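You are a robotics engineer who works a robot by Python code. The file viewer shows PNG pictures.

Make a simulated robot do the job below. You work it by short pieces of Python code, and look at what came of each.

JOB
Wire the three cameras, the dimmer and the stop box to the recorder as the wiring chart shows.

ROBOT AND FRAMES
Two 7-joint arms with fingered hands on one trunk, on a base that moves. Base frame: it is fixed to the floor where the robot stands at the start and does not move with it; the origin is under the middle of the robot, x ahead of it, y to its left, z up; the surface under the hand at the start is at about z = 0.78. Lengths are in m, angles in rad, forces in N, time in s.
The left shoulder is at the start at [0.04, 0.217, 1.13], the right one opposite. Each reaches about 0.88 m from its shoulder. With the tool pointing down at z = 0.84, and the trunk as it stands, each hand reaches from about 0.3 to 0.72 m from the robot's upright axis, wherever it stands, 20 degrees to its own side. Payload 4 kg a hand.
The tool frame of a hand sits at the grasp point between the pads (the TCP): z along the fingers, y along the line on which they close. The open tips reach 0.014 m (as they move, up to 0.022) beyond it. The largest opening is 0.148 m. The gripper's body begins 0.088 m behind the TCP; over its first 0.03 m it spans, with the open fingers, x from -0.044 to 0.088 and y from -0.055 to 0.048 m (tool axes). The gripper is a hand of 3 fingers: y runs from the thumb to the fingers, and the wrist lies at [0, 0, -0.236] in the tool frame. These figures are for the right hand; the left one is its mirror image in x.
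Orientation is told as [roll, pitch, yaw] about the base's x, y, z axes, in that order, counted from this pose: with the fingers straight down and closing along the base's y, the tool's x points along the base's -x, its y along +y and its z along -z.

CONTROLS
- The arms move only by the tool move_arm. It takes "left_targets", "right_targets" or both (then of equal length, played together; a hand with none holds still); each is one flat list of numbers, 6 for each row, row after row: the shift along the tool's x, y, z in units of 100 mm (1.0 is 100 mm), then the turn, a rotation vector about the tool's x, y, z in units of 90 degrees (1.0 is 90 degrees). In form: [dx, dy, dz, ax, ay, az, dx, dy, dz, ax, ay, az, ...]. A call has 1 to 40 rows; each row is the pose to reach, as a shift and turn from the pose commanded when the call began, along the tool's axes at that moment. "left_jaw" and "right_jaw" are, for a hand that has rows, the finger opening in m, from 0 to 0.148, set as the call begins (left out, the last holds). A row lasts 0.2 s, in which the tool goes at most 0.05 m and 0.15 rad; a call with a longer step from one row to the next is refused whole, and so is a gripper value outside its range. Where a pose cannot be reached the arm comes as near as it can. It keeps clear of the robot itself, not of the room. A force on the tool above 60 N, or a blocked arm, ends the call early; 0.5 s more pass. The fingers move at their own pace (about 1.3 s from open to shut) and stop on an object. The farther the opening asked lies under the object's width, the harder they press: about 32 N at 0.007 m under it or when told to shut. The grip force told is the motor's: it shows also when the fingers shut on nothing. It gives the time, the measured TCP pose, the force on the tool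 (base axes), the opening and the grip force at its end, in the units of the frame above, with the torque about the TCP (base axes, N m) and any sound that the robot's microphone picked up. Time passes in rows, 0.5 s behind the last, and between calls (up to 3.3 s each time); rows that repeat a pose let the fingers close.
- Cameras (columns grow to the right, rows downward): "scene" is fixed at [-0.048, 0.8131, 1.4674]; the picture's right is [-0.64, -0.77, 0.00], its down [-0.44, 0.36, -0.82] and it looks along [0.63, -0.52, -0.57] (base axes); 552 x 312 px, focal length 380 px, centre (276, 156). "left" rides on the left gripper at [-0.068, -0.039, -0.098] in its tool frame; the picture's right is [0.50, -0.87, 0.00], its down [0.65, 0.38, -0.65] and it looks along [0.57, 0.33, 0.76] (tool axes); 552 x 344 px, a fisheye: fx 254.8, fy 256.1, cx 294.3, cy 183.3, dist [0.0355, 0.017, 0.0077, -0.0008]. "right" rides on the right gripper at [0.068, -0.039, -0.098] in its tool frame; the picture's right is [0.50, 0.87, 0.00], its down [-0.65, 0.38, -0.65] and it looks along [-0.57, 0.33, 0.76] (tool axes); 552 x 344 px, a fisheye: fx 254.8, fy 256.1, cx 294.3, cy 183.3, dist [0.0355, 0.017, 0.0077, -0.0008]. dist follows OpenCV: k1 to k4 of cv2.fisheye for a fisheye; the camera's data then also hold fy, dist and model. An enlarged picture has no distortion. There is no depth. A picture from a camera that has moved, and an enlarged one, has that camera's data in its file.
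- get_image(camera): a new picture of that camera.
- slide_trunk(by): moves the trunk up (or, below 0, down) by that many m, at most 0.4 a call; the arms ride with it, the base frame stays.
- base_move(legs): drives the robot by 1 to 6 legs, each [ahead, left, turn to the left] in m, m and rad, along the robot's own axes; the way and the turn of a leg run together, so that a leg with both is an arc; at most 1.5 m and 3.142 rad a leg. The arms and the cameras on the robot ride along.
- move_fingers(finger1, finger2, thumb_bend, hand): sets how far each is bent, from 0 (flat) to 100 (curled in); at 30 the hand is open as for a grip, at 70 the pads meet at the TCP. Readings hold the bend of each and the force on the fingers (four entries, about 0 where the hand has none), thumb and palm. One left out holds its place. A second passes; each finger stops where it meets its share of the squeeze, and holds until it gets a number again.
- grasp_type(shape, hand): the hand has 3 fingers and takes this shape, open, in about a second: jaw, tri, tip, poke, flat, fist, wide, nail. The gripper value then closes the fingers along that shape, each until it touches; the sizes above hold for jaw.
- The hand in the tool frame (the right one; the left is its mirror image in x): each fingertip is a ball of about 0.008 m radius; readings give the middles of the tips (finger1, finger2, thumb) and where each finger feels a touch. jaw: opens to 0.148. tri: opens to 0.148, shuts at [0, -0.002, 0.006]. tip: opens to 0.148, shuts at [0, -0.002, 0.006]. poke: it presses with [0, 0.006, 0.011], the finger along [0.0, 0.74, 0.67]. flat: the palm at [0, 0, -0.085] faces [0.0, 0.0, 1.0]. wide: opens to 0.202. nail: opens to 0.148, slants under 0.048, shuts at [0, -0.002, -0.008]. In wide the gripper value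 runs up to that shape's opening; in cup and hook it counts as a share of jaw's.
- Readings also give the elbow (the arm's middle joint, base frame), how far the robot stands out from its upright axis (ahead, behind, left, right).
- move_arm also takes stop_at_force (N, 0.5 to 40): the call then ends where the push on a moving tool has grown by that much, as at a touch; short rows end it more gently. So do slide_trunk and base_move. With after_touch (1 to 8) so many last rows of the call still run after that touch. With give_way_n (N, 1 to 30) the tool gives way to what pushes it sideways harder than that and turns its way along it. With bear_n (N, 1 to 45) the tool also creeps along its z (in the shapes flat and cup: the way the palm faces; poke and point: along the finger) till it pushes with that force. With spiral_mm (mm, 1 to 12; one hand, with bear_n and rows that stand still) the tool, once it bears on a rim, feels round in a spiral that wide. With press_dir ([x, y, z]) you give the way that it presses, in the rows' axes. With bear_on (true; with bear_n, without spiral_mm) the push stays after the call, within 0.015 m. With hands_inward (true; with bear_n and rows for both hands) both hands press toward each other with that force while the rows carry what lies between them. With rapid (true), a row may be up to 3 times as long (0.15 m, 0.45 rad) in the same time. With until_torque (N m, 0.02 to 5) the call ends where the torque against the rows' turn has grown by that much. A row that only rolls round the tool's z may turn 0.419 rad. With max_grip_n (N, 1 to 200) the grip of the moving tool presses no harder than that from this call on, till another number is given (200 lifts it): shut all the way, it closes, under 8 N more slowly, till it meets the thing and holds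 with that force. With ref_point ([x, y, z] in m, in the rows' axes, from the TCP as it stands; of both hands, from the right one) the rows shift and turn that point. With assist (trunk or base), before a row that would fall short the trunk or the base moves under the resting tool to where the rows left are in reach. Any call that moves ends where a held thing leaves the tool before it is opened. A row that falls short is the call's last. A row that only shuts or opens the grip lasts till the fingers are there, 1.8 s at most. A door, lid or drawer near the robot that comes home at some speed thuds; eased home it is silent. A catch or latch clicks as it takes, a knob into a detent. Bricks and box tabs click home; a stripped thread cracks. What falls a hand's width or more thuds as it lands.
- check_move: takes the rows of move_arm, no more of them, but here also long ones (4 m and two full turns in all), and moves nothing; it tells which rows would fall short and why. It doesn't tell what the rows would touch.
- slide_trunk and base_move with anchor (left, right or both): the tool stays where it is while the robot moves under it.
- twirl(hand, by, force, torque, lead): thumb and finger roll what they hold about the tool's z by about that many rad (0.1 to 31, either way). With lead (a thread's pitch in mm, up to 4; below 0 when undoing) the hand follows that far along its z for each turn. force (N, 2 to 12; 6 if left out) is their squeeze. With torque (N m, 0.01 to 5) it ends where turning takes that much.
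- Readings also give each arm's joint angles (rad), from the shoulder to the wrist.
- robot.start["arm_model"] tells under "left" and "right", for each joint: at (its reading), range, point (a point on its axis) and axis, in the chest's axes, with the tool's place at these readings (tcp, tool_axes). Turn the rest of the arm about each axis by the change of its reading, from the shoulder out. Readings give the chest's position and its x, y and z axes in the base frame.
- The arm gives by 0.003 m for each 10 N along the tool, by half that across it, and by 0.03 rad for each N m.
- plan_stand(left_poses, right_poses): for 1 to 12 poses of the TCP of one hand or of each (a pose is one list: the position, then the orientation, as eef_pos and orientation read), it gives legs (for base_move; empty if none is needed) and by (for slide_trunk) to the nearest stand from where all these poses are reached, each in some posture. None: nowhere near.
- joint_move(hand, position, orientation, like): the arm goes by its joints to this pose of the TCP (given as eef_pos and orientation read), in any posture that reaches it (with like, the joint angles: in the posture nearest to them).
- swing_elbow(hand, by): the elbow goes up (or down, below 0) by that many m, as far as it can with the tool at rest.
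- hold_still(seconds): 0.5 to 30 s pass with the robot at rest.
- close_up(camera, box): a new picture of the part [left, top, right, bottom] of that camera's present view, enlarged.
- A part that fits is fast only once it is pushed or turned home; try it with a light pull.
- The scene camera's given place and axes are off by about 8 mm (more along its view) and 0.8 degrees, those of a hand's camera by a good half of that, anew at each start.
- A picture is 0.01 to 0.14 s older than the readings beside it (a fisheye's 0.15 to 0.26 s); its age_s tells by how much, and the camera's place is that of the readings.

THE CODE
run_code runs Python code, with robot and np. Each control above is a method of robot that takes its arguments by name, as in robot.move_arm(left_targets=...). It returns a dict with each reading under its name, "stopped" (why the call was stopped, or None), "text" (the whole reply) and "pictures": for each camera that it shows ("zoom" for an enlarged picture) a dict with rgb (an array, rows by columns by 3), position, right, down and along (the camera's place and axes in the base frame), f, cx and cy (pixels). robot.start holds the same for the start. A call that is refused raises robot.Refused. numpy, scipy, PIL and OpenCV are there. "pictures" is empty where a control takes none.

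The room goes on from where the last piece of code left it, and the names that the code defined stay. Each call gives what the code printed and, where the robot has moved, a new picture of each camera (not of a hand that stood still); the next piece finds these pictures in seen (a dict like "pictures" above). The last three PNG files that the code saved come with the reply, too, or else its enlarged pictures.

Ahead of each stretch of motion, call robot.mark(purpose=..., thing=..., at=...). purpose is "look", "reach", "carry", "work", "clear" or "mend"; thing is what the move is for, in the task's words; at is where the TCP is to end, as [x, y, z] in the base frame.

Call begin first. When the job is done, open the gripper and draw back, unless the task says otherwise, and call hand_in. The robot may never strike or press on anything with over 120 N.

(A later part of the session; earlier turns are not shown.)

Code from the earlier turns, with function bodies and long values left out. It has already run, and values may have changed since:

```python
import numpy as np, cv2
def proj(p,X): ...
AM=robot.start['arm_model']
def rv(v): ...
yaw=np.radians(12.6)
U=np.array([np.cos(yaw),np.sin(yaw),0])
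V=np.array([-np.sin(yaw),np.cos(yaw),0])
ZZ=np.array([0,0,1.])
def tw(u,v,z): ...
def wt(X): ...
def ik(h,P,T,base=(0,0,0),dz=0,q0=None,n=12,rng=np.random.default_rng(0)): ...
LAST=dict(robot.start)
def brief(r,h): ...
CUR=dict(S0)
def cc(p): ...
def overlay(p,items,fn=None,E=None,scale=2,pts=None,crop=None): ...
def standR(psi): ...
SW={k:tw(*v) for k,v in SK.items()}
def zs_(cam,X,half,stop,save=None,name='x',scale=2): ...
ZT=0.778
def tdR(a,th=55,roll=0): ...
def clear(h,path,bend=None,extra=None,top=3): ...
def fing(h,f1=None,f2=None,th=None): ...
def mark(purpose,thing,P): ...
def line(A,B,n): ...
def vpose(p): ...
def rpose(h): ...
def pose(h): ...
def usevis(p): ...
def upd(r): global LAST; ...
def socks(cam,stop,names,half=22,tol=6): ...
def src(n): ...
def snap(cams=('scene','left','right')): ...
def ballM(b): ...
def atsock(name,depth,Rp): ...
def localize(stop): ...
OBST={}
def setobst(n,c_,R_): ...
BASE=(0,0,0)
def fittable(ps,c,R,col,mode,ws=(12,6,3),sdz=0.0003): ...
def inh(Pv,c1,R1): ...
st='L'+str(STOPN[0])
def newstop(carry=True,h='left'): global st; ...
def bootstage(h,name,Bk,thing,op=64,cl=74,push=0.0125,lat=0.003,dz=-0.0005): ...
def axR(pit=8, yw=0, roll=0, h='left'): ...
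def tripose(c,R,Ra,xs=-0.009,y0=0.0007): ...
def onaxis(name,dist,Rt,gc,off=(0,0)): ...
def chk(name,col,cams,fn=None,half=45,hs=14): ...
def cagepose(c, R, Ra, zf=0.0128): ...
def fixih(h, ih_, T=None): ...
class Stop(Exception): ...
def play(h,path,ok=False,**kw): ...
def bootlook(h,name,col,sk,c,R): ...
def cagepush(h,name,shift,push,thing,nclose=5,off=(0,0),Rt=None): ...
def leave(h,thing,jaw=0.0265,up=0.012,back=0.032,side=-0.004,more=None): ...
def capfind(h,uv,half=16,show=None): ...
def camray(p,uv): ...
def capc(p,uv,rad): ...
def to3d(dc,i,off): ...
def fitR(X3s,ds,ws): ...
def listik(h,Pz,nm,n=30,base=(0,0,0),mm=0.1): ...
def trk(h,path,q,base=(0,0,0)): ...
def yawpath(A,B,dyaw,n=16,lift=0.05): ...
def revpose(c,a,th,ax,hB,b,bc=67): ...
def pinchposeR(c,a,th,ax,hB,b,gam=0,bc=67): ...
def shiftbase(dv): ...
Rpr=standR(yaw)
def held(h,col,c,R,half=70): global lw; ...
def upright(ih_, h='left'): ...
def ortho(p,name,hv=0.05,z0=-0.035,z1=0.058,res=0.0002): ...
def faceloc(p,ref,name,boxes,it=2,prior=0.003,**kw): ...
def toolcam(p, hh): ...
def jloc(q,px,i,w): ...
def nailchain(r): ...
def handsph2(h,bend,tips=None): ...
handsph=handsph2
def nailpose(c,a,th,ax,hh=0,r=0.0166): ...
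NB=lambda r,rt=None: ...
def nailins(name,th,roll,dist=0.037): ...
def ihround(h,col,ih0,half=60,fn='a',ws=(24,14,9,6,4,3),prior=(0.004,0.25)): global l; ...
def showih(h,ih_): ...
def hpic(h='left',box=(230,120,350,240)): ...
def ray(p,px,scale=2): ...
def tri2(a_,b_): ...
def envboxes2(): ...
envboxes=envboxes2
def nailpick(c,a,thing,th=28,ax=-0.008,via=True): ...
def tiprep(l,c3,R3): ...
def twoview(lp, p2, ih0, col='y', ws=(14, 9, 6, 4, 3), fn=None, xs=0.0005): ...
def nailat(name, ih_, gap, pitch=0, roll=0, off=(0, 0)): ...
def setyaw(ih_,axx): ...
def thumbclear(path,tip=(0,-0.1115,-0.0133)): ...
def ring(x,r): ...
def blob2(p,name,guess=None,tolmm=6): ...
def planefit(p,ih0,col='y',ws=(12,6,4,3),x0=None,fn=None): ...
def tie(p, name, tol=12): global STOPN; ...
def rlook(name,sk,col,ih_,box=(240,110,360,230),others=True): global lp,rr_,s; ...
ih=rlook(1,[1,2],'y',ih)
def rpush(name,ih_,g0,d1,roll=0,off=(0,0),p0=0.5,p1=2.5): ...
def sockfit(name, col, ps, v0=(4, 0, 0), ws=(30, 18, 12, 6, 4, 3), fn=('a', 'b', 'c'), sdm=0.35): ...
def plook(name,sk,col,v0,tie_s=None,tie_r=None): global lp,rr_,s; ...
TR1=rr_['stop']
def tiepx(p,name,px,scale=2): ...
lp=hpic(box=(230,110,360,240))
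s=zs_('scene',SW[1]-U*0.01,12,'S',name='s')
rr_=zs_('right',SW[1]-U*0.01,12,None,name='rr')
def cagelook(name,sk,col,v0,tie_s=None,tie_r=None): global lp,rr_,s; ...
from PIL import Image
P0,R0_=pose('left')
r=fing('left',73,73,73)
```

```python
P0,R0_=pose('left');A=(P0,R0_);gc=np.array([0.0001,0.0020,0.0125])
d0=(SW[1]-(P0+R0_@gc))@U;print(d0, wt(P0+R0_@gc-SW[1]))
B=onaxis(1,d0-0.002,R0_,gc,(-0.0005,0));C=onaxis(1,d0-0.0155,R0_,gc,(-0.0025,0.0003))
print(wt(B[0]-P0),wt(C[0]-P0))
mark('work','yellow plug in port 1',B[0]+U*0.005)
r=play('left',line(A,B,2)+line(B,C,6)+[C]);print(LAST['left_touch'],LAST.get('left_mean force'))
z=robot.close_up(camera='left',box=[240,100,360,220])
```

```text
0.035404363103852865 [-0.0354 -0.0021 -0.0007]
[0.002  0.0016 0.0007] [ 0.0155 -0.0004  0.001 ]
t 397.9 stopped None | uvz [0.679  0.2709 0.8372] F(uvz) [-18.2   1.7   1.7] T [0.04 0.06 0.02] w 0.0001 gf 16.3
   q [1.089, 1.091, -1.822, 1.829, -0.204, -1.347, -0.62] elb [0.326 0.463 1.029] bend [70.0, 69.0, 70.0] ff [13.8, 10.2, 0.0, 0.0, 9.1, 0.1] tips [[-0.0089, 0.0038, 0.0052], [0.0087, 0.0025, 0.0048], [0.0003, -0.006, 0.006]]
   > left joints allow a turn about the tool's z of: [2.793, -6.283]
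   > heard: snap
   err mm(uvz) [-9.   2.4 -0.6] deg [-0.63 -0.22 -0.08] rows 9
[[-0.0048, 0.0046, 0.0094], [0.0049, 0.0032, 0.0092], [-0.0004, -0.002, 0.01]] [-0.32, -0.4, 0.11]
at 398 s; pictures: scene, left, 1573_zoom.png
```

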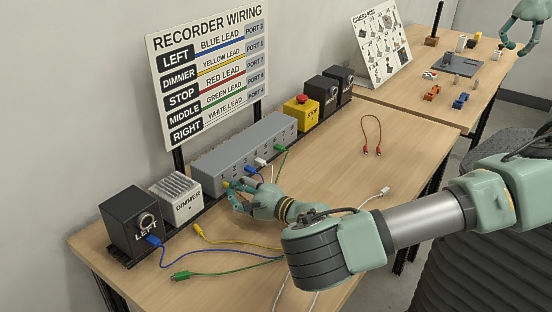

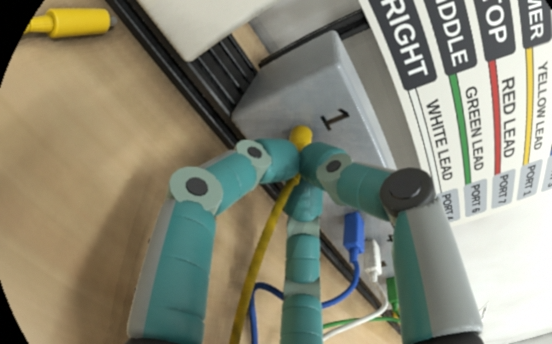

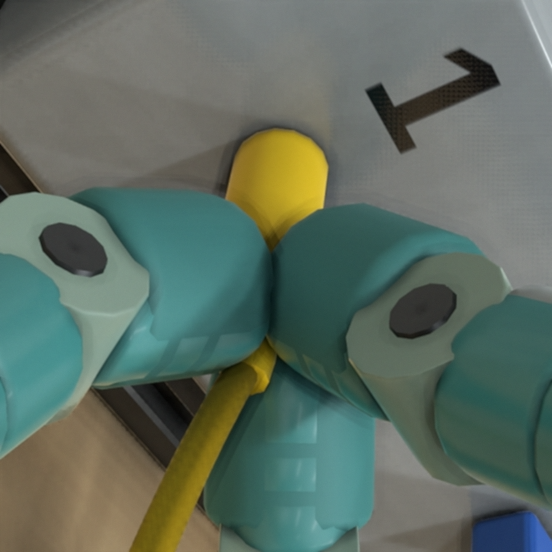

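```python
P0,R0_=pose('left');Pr=rpose('left')[0];print(wt(P0),wt(Pr))
T1=(Pr-U*0.0025+V*(-0.0004)+ZZ*0.0003,R0_)
mark('clear','yellow plug in port 1',T1[0])
r=play('left',line((P0,R0_),T1,3));print(LAST['left_touch'])
r=fing('left',62,62,62)
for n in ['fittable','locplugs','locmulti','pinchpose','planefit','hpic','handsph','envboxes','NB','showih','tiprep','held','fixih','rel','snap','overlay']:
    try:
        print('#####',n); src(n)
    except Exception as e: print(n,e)
```

```text
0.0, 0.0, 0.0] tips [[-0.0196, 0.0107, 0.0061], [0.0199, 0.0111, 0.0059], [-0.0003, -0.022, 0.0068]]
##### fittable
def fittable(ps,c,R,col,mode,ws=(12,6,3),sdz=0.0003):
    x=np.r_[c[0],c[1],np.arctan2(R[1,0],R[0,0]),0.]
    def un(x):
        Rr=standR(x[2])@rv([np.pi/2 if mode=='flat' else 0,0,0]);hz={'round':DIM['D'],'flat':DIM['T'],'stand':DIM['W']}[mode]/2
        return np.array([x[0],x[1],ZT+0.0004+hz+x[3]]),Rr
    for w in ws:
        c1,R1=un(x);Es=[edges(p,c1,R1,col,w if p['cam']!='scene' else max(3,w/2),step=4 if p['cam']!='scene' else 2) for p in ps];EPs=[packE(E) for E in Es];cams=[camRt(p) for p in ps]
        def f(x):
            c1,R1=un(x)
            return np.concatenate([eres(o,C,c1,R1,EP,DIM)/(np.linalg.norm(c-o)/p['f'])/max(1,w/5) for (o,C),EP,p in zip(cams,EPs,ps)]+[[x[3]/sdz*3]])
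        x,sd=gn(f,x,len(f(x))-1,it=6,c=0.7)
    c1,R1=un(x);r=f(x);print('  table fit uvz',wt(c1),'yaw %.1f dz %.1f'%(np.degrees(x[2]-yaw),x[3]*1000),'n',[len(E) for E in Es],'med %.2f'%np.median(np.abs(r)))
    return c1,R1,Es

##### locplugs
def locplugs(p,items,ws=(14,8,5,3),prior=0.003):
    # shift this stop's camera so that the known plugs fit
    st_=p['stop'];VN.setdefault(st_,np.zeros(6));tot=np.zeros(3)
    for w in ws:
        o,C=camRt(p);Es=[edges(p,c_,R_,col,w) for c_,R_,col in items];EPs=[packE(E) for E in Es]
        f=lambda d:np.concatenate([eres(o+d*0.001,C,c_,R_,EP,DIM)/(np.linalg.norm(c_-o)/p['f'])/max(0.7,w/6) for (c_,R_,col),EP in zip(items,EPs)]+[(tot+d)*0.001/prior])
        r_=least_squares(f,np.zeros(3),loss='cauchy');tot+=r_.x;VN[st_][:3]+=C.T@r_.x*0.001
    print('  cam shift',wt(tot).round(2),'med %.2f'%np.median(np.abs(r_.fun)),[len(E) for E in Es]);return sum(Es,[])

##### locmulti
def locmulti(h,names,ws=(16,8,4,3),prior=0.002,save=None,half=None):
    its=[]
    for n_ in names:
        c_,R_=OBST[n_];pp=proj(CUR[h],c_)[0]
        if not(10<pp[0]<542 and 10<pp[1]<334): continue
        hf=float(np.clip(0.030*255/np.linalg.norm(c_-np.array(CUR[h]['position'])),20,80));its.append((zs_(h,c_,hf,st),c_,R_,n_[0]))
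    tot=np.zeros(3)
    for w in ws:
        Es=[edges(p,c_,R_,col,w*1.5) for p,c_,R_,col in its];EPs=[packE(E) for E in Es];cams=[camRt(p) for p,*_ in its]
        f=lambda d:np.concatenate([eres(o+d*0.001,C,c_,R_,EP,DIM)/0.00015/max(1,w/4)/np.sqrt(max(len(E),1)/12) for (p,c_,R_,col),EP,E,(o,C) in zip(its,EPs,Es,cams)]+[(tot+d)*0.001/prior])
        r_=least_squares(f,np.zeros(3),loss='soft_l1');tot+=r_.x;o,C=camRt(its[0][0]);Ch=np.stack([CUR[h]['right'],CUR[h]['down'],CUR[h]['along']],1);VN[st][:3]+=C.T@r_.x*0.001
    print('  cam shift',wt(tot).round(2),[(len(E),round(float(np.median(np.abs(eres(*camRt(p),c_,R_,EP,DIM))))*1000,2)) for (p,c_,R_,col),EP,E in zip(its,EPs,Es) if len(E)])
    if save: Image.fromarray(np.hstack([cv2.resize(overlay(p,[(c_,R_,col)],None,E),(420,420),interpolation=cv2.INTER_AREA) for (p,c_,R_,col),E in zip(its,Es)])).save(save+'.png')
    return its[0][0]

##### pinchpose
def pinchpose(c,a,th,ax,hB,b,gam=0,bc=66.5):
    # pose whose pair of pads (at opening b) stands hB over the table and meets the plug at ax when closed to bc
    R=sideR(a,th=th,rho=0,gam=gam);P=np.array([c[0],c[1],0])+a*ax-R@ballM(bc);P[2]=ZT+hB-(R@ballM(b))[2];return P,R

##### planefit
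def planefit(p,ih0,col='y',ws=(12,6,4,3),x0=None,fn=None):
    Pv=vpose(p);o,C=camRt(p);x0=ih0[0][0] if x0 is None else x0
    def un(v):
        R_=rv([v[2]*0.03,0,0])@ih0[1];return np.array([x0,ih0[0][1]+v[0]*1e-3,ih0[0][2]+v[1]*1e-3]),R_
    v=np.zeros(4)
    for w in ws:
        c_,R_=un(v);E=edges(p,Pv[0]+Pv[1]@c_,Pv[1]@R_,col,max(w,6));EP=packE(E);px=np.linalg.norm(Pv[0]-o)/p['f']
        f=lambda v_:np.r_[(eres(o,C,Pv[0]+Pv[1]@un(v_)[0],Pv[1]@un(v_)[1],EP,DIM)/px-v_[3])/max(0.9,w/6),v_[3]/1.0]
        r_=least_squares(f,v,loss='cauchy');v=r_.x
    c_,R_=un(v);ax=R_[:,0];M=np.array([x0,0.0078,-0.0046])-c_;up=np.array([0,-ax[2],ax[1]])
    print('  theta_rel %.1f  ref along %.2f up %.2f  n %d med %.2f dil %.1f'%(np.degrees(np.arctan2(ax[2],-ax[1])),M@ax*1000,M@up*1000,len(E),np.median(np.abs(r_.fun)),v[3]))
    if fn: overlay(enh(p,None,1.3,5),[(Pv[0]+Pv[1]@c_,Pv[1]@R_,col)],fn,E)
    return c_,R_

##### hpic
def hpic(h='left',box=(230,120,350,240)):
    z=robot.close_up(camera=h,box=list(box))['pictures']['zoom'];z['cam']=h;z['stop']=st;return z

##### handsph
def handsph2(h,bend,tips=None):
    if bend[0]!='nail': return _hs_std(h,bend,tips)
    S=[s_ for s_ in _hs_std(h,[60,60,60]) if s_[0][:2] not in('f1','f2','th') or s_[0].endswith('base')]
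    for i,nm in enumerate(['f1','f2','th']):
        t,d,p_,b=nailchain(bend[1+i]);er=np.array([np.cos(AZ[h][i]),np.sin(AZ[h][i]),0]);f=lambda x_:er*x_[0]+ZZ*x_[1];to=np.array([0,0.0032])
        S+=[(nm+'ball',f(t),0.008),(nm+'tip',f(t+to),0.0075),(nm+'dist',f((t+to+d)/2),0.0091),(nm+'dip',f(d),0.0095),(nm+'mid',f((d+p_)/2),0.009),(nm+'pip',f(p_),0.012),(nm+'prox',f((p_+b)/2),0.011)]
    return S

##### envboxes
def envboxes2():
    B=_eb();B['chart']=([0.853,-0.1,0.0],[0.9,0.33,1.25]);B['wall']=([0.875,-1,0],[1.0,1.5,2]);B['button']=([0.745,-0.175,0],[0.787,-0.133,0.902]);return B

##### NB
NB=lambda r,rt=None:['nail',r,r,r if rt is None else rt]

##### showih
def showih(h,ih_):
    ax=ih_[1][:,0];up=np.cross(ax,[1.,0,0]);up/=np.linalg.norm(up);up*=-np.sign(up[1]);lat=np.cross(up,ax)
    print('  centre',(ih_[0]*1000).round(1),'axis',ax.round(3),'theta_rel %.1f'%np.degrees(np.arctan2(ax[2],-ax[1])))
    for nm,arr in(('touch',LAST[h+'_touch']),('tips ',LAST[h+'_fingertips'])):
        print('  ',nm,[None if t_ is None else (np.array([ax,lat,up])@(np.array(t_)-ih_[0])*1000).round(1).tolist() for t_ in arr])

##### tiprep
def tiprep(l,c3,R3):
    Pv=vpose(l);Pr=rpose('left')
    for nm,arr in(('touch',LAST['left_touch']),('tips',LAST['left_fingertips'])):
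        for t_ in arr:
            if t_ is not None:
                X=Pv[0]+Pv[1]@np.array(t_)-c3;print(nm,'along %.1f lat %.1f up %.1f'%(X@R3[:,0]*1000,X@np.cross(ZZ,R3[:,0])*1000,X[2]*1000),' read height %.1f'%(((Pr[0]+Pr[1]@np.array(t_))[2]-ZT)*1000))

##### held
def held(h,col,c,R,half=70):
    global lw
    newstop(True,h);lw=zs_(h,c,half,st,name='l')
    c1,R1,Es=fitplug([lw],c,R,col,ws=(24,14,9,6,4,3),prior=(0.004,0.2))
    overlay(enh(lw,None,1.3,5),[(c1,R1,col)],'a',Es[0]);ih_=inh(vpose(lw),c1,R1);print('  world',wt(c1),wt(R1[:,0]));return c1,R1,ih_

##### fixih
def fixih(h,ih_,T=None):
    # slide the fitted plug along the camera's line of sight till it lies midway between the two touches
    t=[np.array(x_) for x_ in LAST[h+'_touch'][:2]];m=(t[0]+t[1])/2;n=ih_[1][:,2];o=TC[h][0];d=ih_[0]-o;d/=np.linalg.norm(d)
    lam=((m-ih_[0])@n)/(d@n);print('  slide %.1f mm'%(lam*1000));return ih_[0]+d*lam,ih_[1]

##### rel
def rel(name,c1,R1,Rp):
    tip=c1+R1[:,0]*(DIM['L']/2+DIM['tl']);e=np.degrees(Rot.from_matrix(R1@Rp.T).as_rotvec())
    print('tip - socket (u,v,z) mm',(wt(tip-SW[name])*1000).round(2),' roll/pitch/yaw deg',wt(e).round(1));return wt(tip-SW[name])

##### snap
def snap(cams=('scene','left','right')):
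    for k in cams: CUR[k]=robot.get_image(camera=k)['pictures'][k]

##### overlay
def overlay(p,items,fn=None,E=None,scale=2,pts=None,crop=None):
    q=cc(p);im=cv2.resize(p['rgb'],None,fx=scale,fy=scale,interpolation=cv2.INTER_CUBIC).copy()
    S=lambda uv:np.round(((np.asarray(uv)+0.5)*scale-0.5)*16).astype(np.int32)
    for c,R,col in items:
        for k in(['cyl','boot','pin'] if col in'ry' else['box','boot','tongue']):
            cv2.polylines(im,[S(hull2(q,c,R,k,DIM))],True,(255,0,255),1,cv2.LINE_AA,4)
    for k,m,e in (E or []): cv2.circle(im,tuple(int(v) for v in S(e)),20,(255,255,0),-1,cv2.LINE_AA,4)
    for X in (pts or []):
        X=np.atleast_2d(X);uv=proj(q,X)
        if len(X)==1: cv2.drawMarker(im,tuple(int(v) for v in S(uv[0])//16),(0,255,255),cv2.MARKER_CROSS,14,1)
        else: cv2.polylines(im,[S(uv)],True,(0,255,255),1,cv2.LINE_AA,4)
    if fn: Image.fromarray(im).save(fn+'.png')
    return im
at 400 s; pictures: scene, left
```

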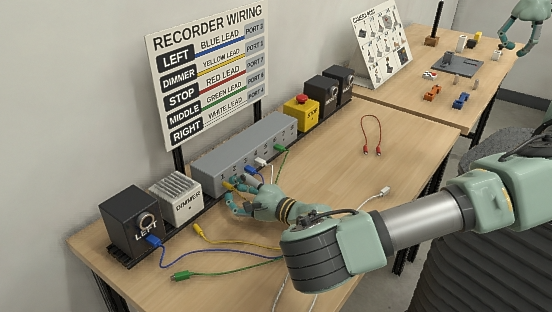

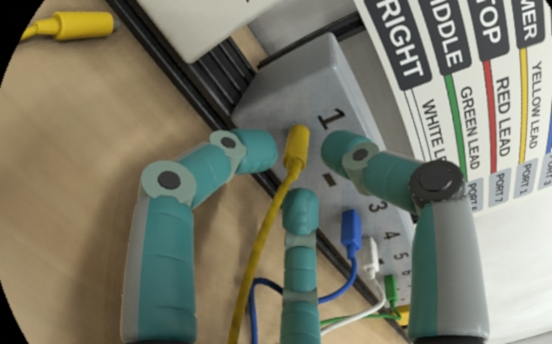

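```python
print(wt(rpose('left')[0]),wt(np.array(LAST['left_contact_force'])))
cS,RS,vS=cagelook(1,[2],'y',(9,0,0),'Ts1',None)
cy1=tw(0.692,0.395,ZT+0.0068);Ry1=standR(yaw+np.radians(-14))
pl=zs_('left',cy1,60,st,name='x');ps_=zs_('scene',cy1,16,'S',name='s')
cy1,Ry1,Es=fittable([pl,ps_],cy1,Ry1,'y','round',ws=(20,12,6,3))
overlay(pl,[(cy1,Ry1,'y')],'b',Es[0]);overlay(ps_,[(cy1,Ry1,'y')],'c',Es[1])
print(envboxes())
```

```text
[0.6763 0.2708 0.8393] [-0.6494 -0.5642 -0.5   ]
  s 2 [ 11.1 -10.3]
  loc L119 [-0.7  0.6  0.1] [-0.09 -0.09  0.01] res 0.1
  depth 8.6 pitch 0.6 yaw 0.4 mouth v 0.39 z 0.46 n [156, 94] med 0.34 centre off (v,z) mm [0.3 0.3]
rear face in tool [-0.6  2.2 14.1] boot 6 mm behind [-0.5  2.9  8.2]
  table fit uvz [0.6931 0.3954 0.7853] yaw -16.0 dz 0.1 n [131, 162] med 0.20
{'rail': ([0.7262, -0.47, 0], [0.81, 0.57, 0.802]), 'rec': ([0.7204, np.float64(-0.06853619281513754), 0.8025], [np.float64(0.8002721594168586), np.float64(0.30303005773696934), 0.879]), 'chart': ([0.853, -0.1, 0.0], [0.9, 0.33, 1.25]), 'wall': ([0.875, -1, 0], [1.0, 1.5, 2]), 'dim': ([0.7204, np.float64(0.3432078436173019), 0.8025], [np.float64(0.8002721594168586), np.float64(0.43120784361730186), 0.888]), 'stop': ([0.7204, np.float64(-0.19712061508701878), 0.8025], [np.float64(0.8002721594168586), np.float64(-0.1091206150870188), 0.88]), 'button': ([0.745, -0.175, 0], [0.787, -0.133, 0.902]), 'LEFT': ([0.7204, np.float64(0.4631871846096431), 0.8025], [np.float64(0.8002721594168586), np.float64(0.5511871846096431), 0.917]), 'LEFTlens': ([np.float64(0.7072721594168586), np.float64(0.48918718460964306), 0.872], [np.float64(0.7202721594168586), np.float64(0.5251871846096431), 0.909]), 'MID': ([0.7204, np.float64(-0.3176535189550787), 0.8025], [np.float64(0.8002721594168586), np.float64(-0.22965351895507874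), 0.917]), 'MIDlens': ([np.float64(0.7072721594168586), np.float64(-0.29165351895507874), 0.872], [np.float64(0.7202721594168586), np.float64(-0.2556535189550787), 0.909]), 'RIGHT': ([0.7204, np.float64(-0.43752566500903006), 0.8025], [np.float64(0.8002721594168586), np.float64(-0.3495256650090301), 0.917]), 'RIGHTlens': ([np.float64(0.7072721594168586), np.float64(-0.4115256650090301), 0.872], [np.float64(0.7202721594168586), np.float64(-0.37552566500903006), 0.909])}
at 400 s; pictures: a.png, b.png, c.png
```

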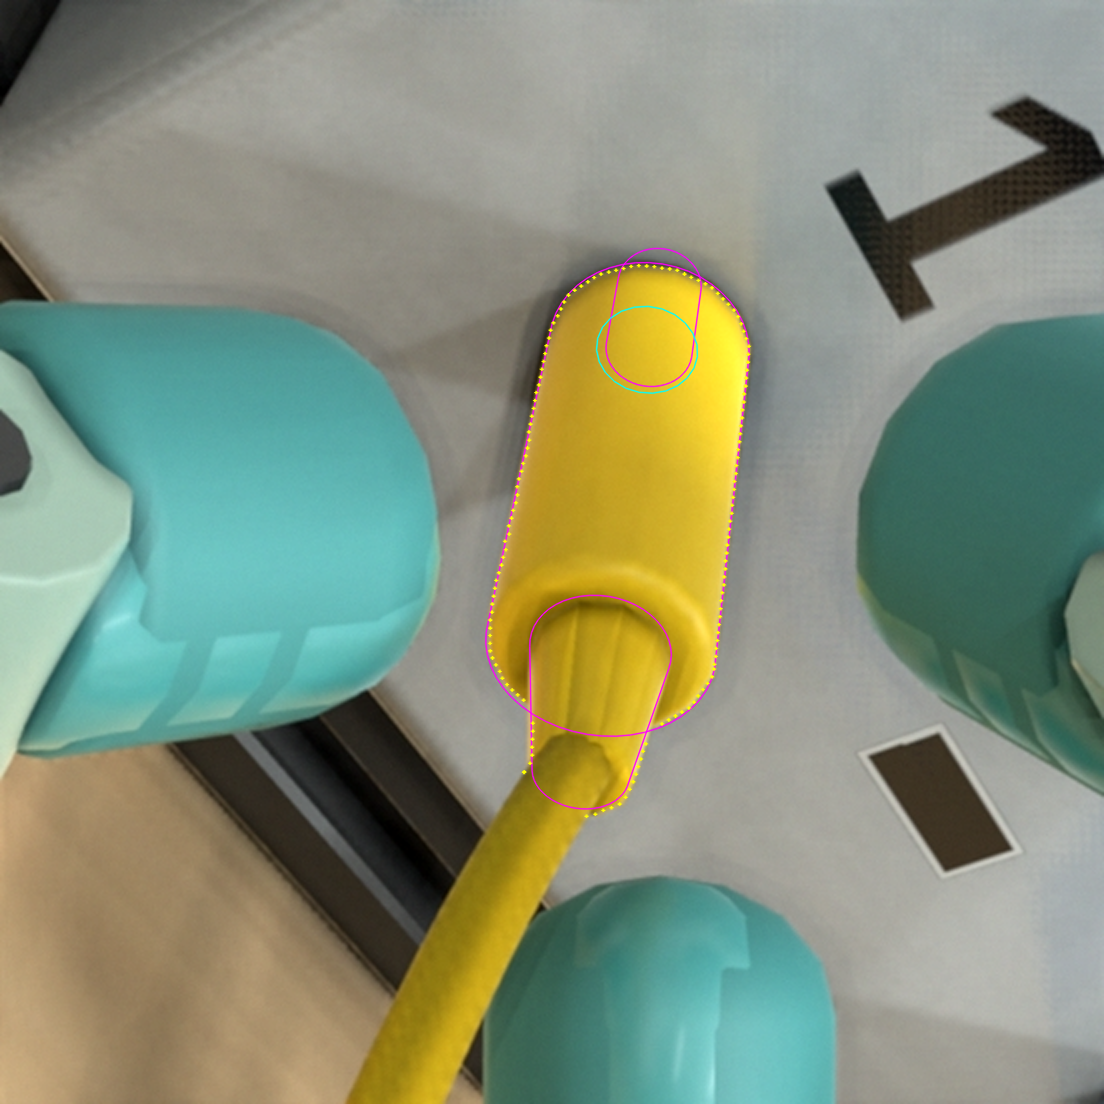

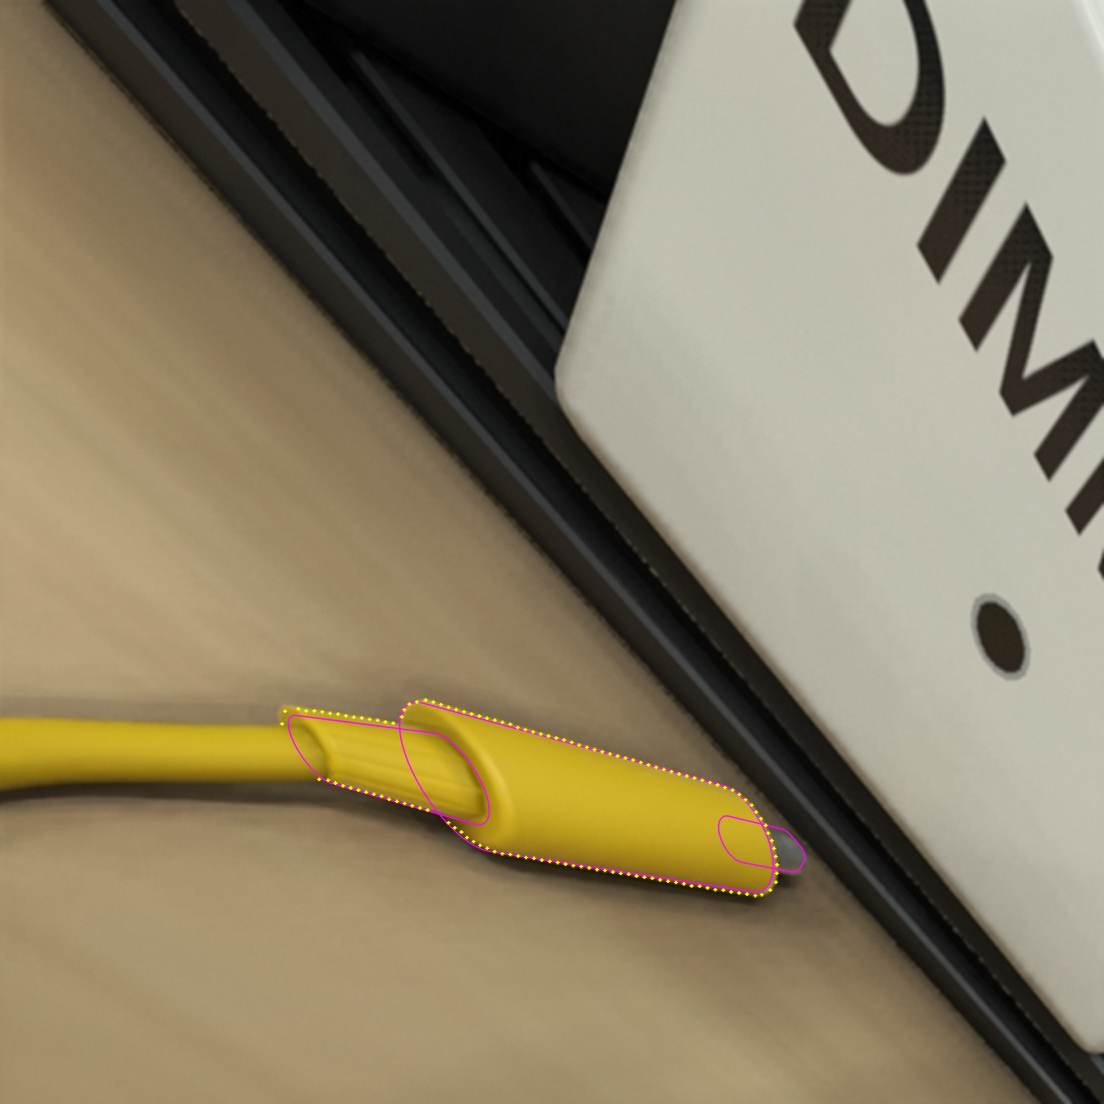

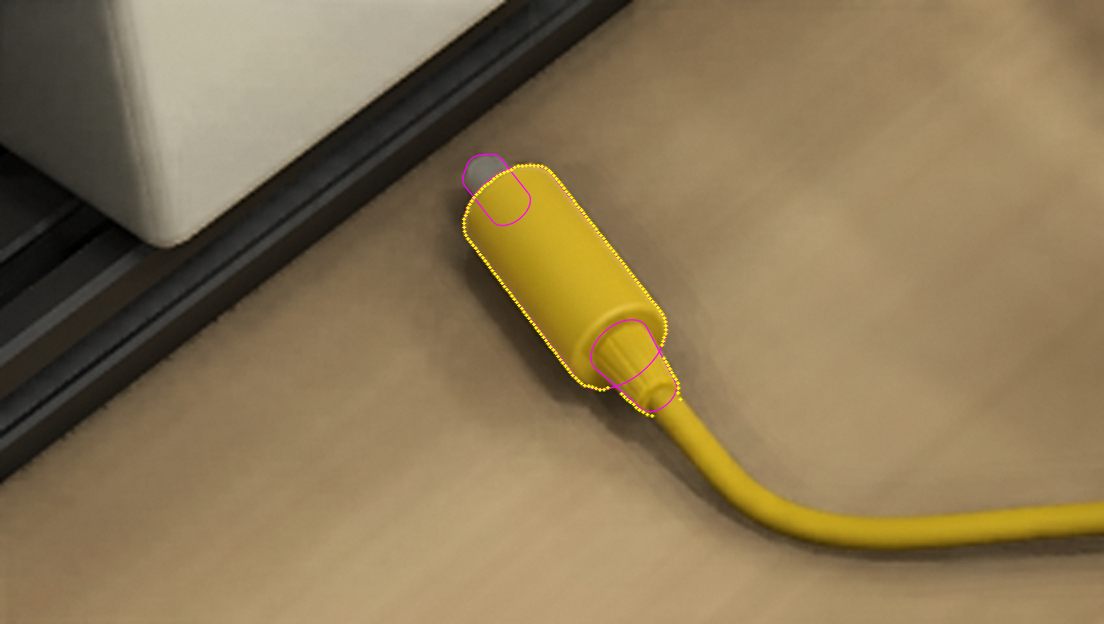

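```python
setobst('y2',*atsock(1,0.009,Rpr)) if 'y2' in OBST else None
print({k:wt(v[0]).round(3) for k,v in OBST.items()})
setobst('y1',cy1,Ry1)
a=Ry1[:,0]
for th in (26,32,38,44):
    Pk=nailpose(cy1,a,th,-0.004);print('nail',th);clear('left',[Pk],NB(0.0175),top=4)
for back in (0.03,0.04,0.05,0.06):
  for dv in (0,-0.02):
    c_=cy1-U*back+V*dv
    for hd in (-16,0):
        a_=rv(ZZ*np.radians(hd))@U
        Pk=nailpose(c_,a_,26,-0.004);print('back',back,dv,hd,end='');clear('left',[Pk],NB(0.0175),top=3)
for th in (36,45,52):
    R_=tdR(a,th);P_=np.array([cy1[0],cy1[1],0])+a*(-0.004)-R_@ballM(67);P_[2]=ZT+0.0095-(R_@ballM(62))[2]
    print('pair',th,wt(P_),end='');clear('left',[(P_,R_)],[62,62,62],top=4)
    print('  ',ik('left',P_,R_,BASE,q0=np.array(LAST['left_joint angles']),n=1)[0][0].round(2))
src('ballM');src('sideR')
```

```text
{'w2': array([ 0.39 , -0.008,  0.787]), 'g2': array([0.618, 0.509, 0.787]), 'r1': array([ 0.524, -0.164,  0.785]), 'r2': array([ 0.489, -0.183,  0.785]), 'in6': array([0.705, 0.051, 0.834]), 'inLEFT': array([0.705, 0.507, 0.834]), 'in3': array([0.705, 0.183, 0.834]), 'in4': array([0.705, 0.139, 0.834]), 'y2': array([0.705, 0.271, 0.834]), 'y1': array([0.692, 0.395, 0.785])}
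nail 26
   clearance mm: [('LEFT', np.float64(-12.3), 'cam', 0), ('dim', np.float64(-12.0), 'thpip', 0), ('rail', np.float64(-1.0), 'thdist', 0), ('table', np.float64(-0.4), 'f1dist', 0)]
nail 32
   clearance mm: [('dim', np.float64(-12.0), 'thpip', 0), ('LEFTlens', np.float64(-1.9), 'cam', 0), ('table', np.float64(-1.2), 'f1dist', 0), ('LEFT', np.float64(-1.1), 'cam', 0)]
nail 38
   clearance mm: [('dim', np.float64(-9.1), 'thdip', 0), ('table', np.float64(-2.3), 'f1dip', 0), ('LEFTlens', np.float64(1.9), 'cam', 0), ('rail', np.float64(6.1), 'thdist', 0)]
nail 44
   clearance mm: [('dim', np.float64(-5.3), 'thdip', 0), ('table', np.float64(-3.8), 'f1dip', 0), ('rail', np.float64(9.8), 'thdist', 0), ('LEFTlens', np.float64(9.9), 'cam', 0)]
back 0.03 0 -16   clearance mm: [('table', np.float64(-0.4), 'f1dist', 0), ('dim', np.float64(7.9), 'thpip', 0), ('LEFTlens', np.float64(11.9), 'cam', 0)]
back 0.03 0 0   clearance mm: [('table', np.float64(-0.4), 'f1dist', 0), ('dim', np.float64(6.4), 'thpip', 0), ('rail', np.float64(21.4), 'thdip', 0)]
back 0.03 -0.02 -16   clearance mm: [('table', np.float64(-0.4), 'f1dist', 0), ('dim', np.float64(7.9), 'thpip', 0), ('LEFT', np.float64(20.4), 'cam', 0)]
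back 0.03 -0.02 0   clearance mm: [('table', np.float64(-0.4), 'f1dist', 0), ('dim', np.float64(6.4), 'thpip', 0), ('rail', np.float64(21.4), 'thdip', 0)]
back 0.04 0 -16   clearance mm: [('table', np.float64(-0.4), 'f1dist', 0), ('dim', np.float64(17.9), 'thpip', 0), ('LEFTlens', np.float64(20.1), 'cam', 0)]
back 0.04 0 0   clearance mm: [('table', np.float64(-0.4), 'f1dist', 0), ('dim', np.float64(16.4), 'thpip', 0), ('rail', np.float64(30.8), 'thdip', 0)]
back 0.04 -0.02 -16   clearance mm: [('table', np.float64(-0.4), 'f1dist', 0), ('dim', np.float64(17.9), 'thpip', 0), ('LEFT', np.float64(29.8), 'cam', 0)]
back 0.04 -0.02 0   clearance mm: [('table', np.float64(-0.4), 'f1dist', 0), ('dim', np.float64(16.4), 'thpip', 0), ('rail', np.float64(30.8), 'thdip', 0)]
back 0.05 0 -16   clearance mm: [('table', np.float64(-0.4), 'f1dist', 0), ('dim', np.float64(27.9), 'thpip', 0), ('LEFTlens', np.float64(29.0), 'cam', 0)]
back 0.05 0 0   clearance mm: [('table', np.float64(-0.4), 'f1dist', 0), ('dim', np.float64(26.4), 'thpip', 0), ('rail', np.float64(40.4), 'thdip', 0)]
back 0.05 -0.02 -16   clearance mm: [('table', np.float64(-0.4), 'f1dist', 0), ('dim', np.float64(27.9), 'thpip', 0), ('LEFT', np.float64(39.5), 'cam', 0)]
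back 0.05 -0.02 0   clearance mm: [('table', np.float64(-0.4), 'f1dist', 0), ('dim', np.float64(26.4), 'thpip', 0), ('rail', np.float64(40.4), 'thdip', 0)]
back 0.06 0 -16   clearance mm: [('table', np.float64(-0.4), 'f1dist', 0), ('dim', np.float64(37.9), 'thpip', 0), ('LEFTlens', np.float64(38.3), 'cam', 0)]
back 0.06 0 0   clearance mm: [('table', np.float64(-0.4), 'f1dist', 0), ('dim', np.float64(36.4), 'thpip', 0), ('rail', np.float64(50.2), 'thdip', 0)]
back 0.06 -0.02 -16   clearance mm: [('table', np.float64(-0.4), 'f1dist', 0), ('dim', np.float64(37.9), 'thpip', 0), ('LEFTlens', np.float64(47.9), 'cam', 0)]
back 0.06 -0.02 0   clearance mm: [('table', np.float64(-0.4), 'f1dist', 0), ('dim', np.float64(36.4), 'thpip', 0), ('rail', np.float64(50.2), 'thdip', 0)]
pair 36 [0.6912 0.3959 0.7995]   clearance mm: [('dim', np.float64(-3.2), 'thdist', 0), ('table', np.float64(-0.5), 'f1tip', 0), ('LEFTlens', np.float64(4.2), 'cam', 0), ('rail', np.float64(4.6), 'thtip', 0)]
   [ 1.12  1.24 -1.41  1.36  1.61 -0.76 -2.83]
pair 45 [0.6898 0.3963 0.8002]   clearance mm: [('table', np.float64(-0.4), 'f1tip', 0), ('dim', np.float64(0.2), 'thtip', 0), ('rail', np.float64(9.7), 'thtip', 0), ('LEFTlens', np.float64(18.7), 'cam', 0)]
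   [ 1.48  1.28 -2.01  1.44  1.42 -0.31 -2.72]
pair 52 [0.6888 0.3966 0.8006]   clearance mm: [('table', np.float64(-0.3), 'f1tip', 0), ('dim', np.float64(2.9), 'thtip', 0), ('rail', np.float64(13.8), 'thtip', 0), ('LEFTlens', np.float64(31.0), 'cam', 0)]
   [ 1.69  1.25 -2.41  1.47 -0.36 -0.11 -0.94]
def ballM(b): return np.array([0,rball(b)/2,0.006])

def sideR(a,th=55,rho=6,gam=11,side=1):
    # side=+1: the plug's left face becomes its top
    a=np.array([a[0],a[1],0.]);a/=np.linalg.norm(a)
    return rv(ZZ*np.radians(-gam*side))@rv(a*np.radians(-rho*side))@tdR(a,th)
at 400 s; pictures: none, as the robot has not moved
```

```python
print(np.array(AM['left']['range']).T)
def pairpose(c,a,th,ax,hB,b=62,bc=67):
    R_=tdR(a,th);P_=np.array([c[0],c[1],0])+a*ax-R_@ballM(bc);P_[2]=ZT+hB-(R_@ballM(b))[2];return P_,R_
for th in (52,58,62):
    Pd=pairpose(cy1,a,th,-0.005,0.0098);print(th,end='');clear('left',[Pd],[62,62,62],top=4)
Pd=pairpose(cy1,a,58,-0.005,0.0098);listik('left',Pd,'drag')
c_=cy1-U*0.045-V*0.005
for hd in (-16,0):
    listik('left',nailpose(c_,rv(ZZ*np.radians(hd))@U,26,-0.004),'nail %d'%hd)
showih('left',ih)
listik('left',nailat('DIM',ih,0.006,2),'ins')
Ra=tdR(U,83);listik('left',cagepose(*atsock('DIM',0.005,Rpr),Ra,0.0135),'cage')
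Pi=[nailat('DIM',ih,g,2) for g in (0.006,-0.005)];thumbclear(Pi);clear('left',Pi,['nail',0.014,0.014,0.014],top=5)
```

```text
[[-1.1519 -0.4014 -2.5656  0.0349 -2.8623 -2.8623 -3.002 ]
 [ 2.9671  2.5656  2.5656  2.5133  2.8623  2.8623  3.002 ]]
52   clearance mm: [('table', np.float64(-0.0), 'f1tip', 0), ('dim', np.float64(3.8), 'thtip', 0), ('rail', np.float64(14.7), 'thtip', 0), ('LEFTlens', np.float64(32.0), 'cam', 0)]
58   clearance mm: [('table', np.float64(0.1), 'f1tip', 0), ('dim', np.float64(6.4), 'thtip', 0), ('rail', np.float64(18.2), 'thtip', 0), ('LEFTlens', np.float64(42.3), 'cam', 0)]
62   clearance mm: [('table', np.float64(0.1), 'f1tip', 0), ('dim', np.float64(8.2), 'thtip', 0), ('rail', np.float64(20.5), 'thtip', 0), ('LEFT', np.float64(44.4), 'f1dip', 0)]
drag 24
    [ 0.34  0.43  0.62  1.48  1.19 -1.44  2.87] [0.26 0.34 0.83] 0.13
    [ 0.57  0.22  0.98  1.48  1.04 -1.75  2.67] [0.31 0.26 0.84] 0.33
    [ 0.9   1.34 -1.42  1.48  0.41 -0.14 -1.97] [0.26 0.52 1.06] 1.03
    [ 1.1   1.34 -1.67  1.48 -0.05 -0.13 -1.46] [0.27 0.52 1.08] 0.89
    [ 1.26  1.33 -1.88  1.48 -0.42 -0.14 -1.04] [0.27 0.52 1.09] 0.69
    [ 1.63  0.35  2.4   1.49 -0.26 -1.53  1.2 ] [0.45 0.26 1.13] 0.17
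    [ 0.25  0.57  0.45  1.48 -2.6   1.26 -0.89] [0.24 0.38 0.85] 0.26
    [ 0.14  0.85  0.11  1.48 -2.32  0.87 -0.5 ] [0.22 0.46 0.9 ] 0.55
    [ 0.2   1.14 -0.34  1.49 -2.15  0.48 -0.08] [0.23 0.51 0.98] 0.71
    [ 1.25  0.11  1.86  1.48  2.26  1.9  -2.49] [0.44 0.19 1.01] 0.51
    [ 0.44  1.27 -0.78  1.49 -2.21  0.28  0.29] [0.24 0.52 1.02] 0.65
    [ 1.21  1.33 -1.82  1.48  2.75  0.14  1.93] [0.27 0.52 1.08] 0.11
    [ 1.43  1.31 -2.12  1.48  2.33  0.18  2.39] [0.28 0.51 1.1 ] 0.45
nail -16 19
    [ 0.49  0.61  0.27  1.43  1.28 -2.03 -2.81] [0.3  0.38 0.89] 0.2
    [ 0.92  0.11  1.11  1.43  0.4  -2.19  2.73] [0.39 0.2  0.93] 0.27
    [ 0.48  0.97 -0.24  1.43  1.47 -1.58 -2.7 ] [0.28 0.46 0.96] 0.3
    [ 0.62  1.12 -0.61  1.43  1.55 -1.34 -2.69] [0.28 0.49 1.  ] 0.32
    [ 0.85  1.21 -1.    1.43  1.6  -1.15 -2.69] [0.29 0.5  1.04] 0.32
    [ 1.34  0.04  1.7   1.43 -0.37 -1.72  2.06] [0.44 0.16 1.04] 0.44
    [ 1.61  0.14  2.1   1.43 -0.83 -1.3   1.7 ] [0.46 0.19 1.13] 0.47
    [ 0.59  0.41  0.55  1.43  2.64  2.22 -1.4 ] [0.33 0.31 0.87] 0.22
    [ 0.84  0.16  0.98  1.43  2.1   2.24 -1.86] [0.38 0.22 0.91] 0.56
    [ 0.58  1.09 -0.52  1.43 -2.4   1.39 -0.33] [0.28 0.48 0.99] 0.47
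    [ 0.79  1.19 -0.91  1.43 -2.2   1.19 -0.2 ] [0.29 0.5  1.03] 0.66
    [ 1.1   1.24 -1.36  1.43 -2.03  1.01 -0.09] [0.3  0.5  1.07] 0.83
nail 0 14
    [ 0.47  0.63  0.19  1.5   1.17 -2.   -2.47] [0.3  0.38 0.88] 0.53
    [ 1.03 -0.    1.26  1.5   0.03 -1.93  2.7 ] [0.41 0.16 0.95] 0.3
    [ 0.61  1.09 -0.6   1.5   1.39 -1.43 -2.27] [0.29 0.48 1.  ] 0.73
    [ 0.82  1.18 -0.95  1.5   1.43 -1.26 -2.24] [0.29 0.49 1.03] 0.76
    [ 1.07  1.22 -1.32  1.5   1.46 -1.12 -2.22] [0.3  0.5  1.07] 0.78
    [ 1.41  1.23 -1.8   1.5   1.49 -0.95 -2.2 ] [0.31 0.49 1.1 ] 0.77
    [ 1.66  0.09  2.16  1.5  -0.88 -1.09  1.83] [0.45 0.17 1.15] 0.41
    [ 0.65  0.26  0.67  1.5   2.36  2.2  -1.27] [0.34 0.26 0.87] 0.51
    [ 0.71  1.15 -0.78  1.5  -2.48  1.33  0.14] [0.29 0.49 1.02] 0.39
    [ 1.68  1.18 -2.2   1.5  -2.03  0.79  0.54] [0.32 0.48 1.13] 0.36
    [ 1.79  0.2   2.37  1.5   1.63  0.84 -1.92] [0.45 0.21 1.19] 0.19
  centre [ 0.   6.  -7.5] axis [ 0.008 -0.859  0.512] theta_rel 30.8
   touch [[9.2, 4.2, -12.4], [10.7, -3.5, -13.6], [15.6, -0.1, -11.2]]
   tips  [[2.8, 19.6, -14.1], [2.6, -19.9, -14.2], [31.4, 0.6, 2.0]]
ins 22
    [ 0.69  0.35  0.53  1.44  0.81 -2.06 -2.8 ] [0.35 0.28 0.89] 0.2
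    [ 0.68  1.02 -0.5   1.44  1.32 -1.46 -2.32] [0.31 0.46 0.99] 0.68
    [ 0.93  1.15 -0.97  1.44  1.38 -1.23 -2.26] [0.31 0.48 1.04] 0.74
    [ 0.71  0.33  0.55  1.44  2.54  2.06 -1.08] [0.36 0.28 0.89] 0.33
    [ 0.72  1.05 -0.57  1.44 -2.62  1.41  0.03] [0.31 0.47 1.  ] 0.24
    [ 1.19 -0.01  1.36  1.44  1.95  1.75 -1.65] [0.43 0.15 1.  ] 0.39
    [ 0.95  1.15 -1.    1.44 -2.42  1.21  0.22] [0.31 0.48 1.04] 0.44
    [ 1.25  1.2  -1.45  1.44 -2.27  1.04  0.36] [0.32 0.49 1.08] 0.59
    [ 1.53  0.01  1.86  1.44  1.79  1.33 -1.8 ] [0.45 0.15 1.11] 0.41
    [ 1.55  1.18 -1.89  1.44 -2.15  0.89  0.48] [0.33 0.48 1.12] 0.68
    [-1.05  2.39  0.01  1.44 -1.4   0.1   0.8 ] [0.39 0.39 1.24] 0.1
cage 21
    [ 0.15  0.24  0.62  1.69  0.97 -0.72  2.71] [0.19 0.29 0.79] 0.29
    [-0.01  0.55  0.28  1.69  0.49 -0.42 -2.88] [0.16 0.39 0.82] 0.12
    [-0.05  0.71  0.1   1.69  0.02 -0.38 -2.25] [0.16 0.43 0.86] 0.75
    [-0.05  0.87 -0.08  1.69 -0.34 -0.44 -1.69] [0.17 0.47 0.89] 0.82
    [ 0.27  1.21 -0.81  1.69 -0.59 -0.81 -0.81] [0.23 0.51 0.99] 0.82
    [ 0.7   1.28 -1.39  1.69 -0.56 -0.97 -0.57] [0.26 0.51 1.03] 0.82
    [ 0.49 -0.05  1.12  1.69 -2.71  1.22 -1.51] [0.27 0.17 0.81] 0.15
    [ 0.06  1.09 -0.45  1.69  2.23  0.65  1.72] [0.2  0.5  0.95] 0.63
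    [ 0.39  1.24 -0.98  1.69  2.1   0.86  1.96] [0.24 0.51 1.01] 0.76
    [ 1.33  0.04  2.23  1.69  2.7   1.96 -2.81] [0.44 0.16 1.03] 0.16
    [ 0.95  1.28 -1.72  1.69  2.05  1.05  2.11] [0.27 0.51 1.05] 0.81
    [ 1.33  1.23 -2.24  1.69  2.03  1.2   2.21] [0.3  0.5  1.08] 0.33
   thumb (4.1, 'dim')
   clearance mm: [('dim', np.float64(-9.5), 'thdip', 0), ('LEFT', np.float64(18.8), 'cam', 1), ('LEFTlens', np.float64(24.7), 'cam', 1), ('rail', np.float64(29.7), 'f2tip', 1), ('table', np.float64(43.4), 'f1dist', 0)]
at 400 s; pictures: none, as the robot has not moved
```

```python
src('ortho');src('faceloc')
for th in (62,65,68):
    Pd=pairpose(cy1,a,th,-0.005,0.0098)
    S=handsph('left',[62,62,62]);print(th,sorted([(round(float((Pd[0]+Pd[1]@s_[1])[2]-s_[2]-ZT)*1000,1),s_[0]) for s_ in S])[:12:2])
```

```text
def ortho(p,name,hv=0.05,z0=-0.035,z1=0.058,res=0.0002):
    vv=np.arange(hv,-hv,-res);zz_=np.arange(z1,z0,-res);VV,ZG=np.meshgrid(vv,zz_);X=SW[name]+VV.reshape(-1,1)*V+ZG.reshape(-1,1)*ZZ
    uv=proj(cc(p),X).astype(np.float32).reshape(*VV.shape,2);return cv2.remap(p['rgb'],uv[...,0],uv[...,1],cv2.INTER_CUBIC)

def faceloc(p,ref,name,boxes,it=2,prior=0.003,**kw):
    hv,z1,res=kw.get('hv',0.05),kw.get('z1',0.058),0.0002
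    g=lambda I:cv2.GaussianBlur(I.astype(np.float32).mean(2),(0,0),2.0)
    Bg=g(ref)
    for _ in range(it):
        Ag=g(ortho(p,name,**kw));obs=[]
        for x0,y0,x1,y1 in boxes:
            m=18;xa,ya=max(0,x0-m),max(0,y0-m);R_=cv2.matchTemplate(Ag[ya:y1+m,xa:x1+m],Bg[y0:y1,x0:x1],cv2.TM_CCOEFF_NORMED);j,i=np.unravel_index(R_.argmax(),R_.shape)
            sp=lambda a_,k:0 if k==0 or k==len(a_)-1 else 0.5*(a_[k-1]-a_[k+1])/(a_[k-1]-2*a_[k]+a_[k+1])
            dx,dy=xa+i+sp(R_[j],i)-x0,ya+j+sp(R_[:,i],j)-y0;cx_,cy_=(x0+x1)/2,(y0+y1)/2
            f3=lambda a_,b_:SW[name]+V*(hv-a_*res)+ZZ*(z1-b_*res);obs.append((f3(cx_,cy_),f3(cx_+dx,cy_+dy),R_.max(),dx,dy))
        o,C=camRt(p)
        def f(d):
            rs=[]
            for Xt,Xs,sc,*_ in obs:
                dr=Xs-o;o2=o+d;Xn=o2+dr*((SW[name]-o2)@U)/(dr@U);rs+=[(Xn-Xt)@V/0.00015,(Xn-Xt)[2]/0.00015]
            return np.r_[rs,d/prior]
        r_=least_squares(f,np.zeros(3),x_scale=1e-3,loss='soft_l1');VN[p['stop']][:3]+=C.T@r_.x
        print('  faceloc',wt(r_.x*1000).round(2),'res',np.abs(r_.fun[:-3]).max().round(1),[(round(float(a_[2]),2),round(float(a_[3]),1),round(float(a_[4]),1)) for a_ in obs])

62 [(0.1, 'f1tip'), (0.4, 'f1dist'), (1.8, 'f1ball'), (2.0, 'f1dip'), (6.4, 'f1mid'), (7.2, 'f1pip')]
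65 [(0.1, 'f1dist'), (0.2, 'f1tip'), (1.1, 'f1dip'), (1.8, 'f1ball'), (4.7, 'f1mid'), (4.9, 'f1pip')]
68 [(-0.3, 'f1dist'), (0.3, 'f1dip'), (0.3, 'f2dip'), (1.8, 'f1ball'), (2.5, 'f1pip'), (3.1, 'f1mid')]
at 400 s; pictures: none, as the robot has not moved
```

```python
def topview(u0=0.33,u1=0.74,v0=0.15,v1=0.6,res=0.0005,fn='top',marks=(),cam='scene',tiles=(2,2),stop='S'):
    uu=np.arange(u1,u0,-res);vv=np.arange(v1,v0,-res);VV,UU=np.meshgrid(vv,uu);X=UU.reshape(-1,1)*U+VV.reshape(-1,1)*V+ZZ*(ZT+0.002)
    out=np.zeros(VV.shape+(3,),np.uint8);H,W=VV.shape
    for i in range(tiles[0]):
      for j in range(tiles[1]):
        sl=(slice(i*H//tiles[0],(i+1)*H//tiles[0]),slice(j*W//tiles[1],(j+1)*W//tiles[1]));Xs=X.reshape(H,W,3)[sl]
        pp=proj(CUR[cam],Xs[::20,::20].reshape(-1,3));lo=np.maximum(pp.min(0)-6,0);hi=np.minimum(pp.max(0)+6,[552,CUR[cam]['rgb'].shape[0]])
        if (hi-lo).min()<8: continue
        z=robot.close_up(camera=cam,box=[int(lo[0]),int(lo[1]),int(hi[0]),int(hi[1])])['pictures']['zoom'];z['cam']=cam;z['stop']=None if cam=='scene' else stop
        uv=proj(cc(z),Xs.reshape(-1,3)).astype(np.float32).reshape(*Xs.shape[:2],2);out[sl]=cv2.remap(z['rgb'],uv[...,0],uv[...,1],cv2.INTER_CUBIC)
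    px=lambda u_,v_:(int((v1-v_)/res),int((u1-u_)/res))
    for u_ in np.arange(np.ceil(u0/0.05)*0.05,u1,0.05): cv2.line(out,px(u_,v1),px(u_,v1-0.01),(0,0,0),1);cv2.putText(out,'%.2f'%u_,px(u_,v1-0.012),0,0.45,(0,0,0),1)
    for v_ in np.arange(np.ceil(v0/0.05)*0.05,v1,0.05): cv2.line(out,px(u0,v_),px(u0+0.01,v_),(0,0,0),1);cv2.putText(out,'%.2f'%v_,px(u0+0.012,v_),0,0.45,(0,0,0),1)
    for X_,rad in marks: w_=wt(X_);cv2.circle(out,px(w_[0],w_[1]),int(rad/res),(255,0,255),1)
    Image.fromarray(out).save(fn+'.png')
snap()
Pd=pairpose(cy1,rv(ZZ*np.radians(-12))@U,58,-0.005,0.0098)
mk=[(Pd[0]+Pd[1]@s_[1],s_[2]) for s_ in handsph('left',[62,62,62]) if s_[0][:2] in('f1','f2') and (Pd[0]+Pd[1]@s_[1])[2]-s_[2]-ZT<0.012]
topview(0.42,0.74,0.2,0.58,0.0004,'top1',mk)
```

```text
at 400 s; pictures: top1.png
```

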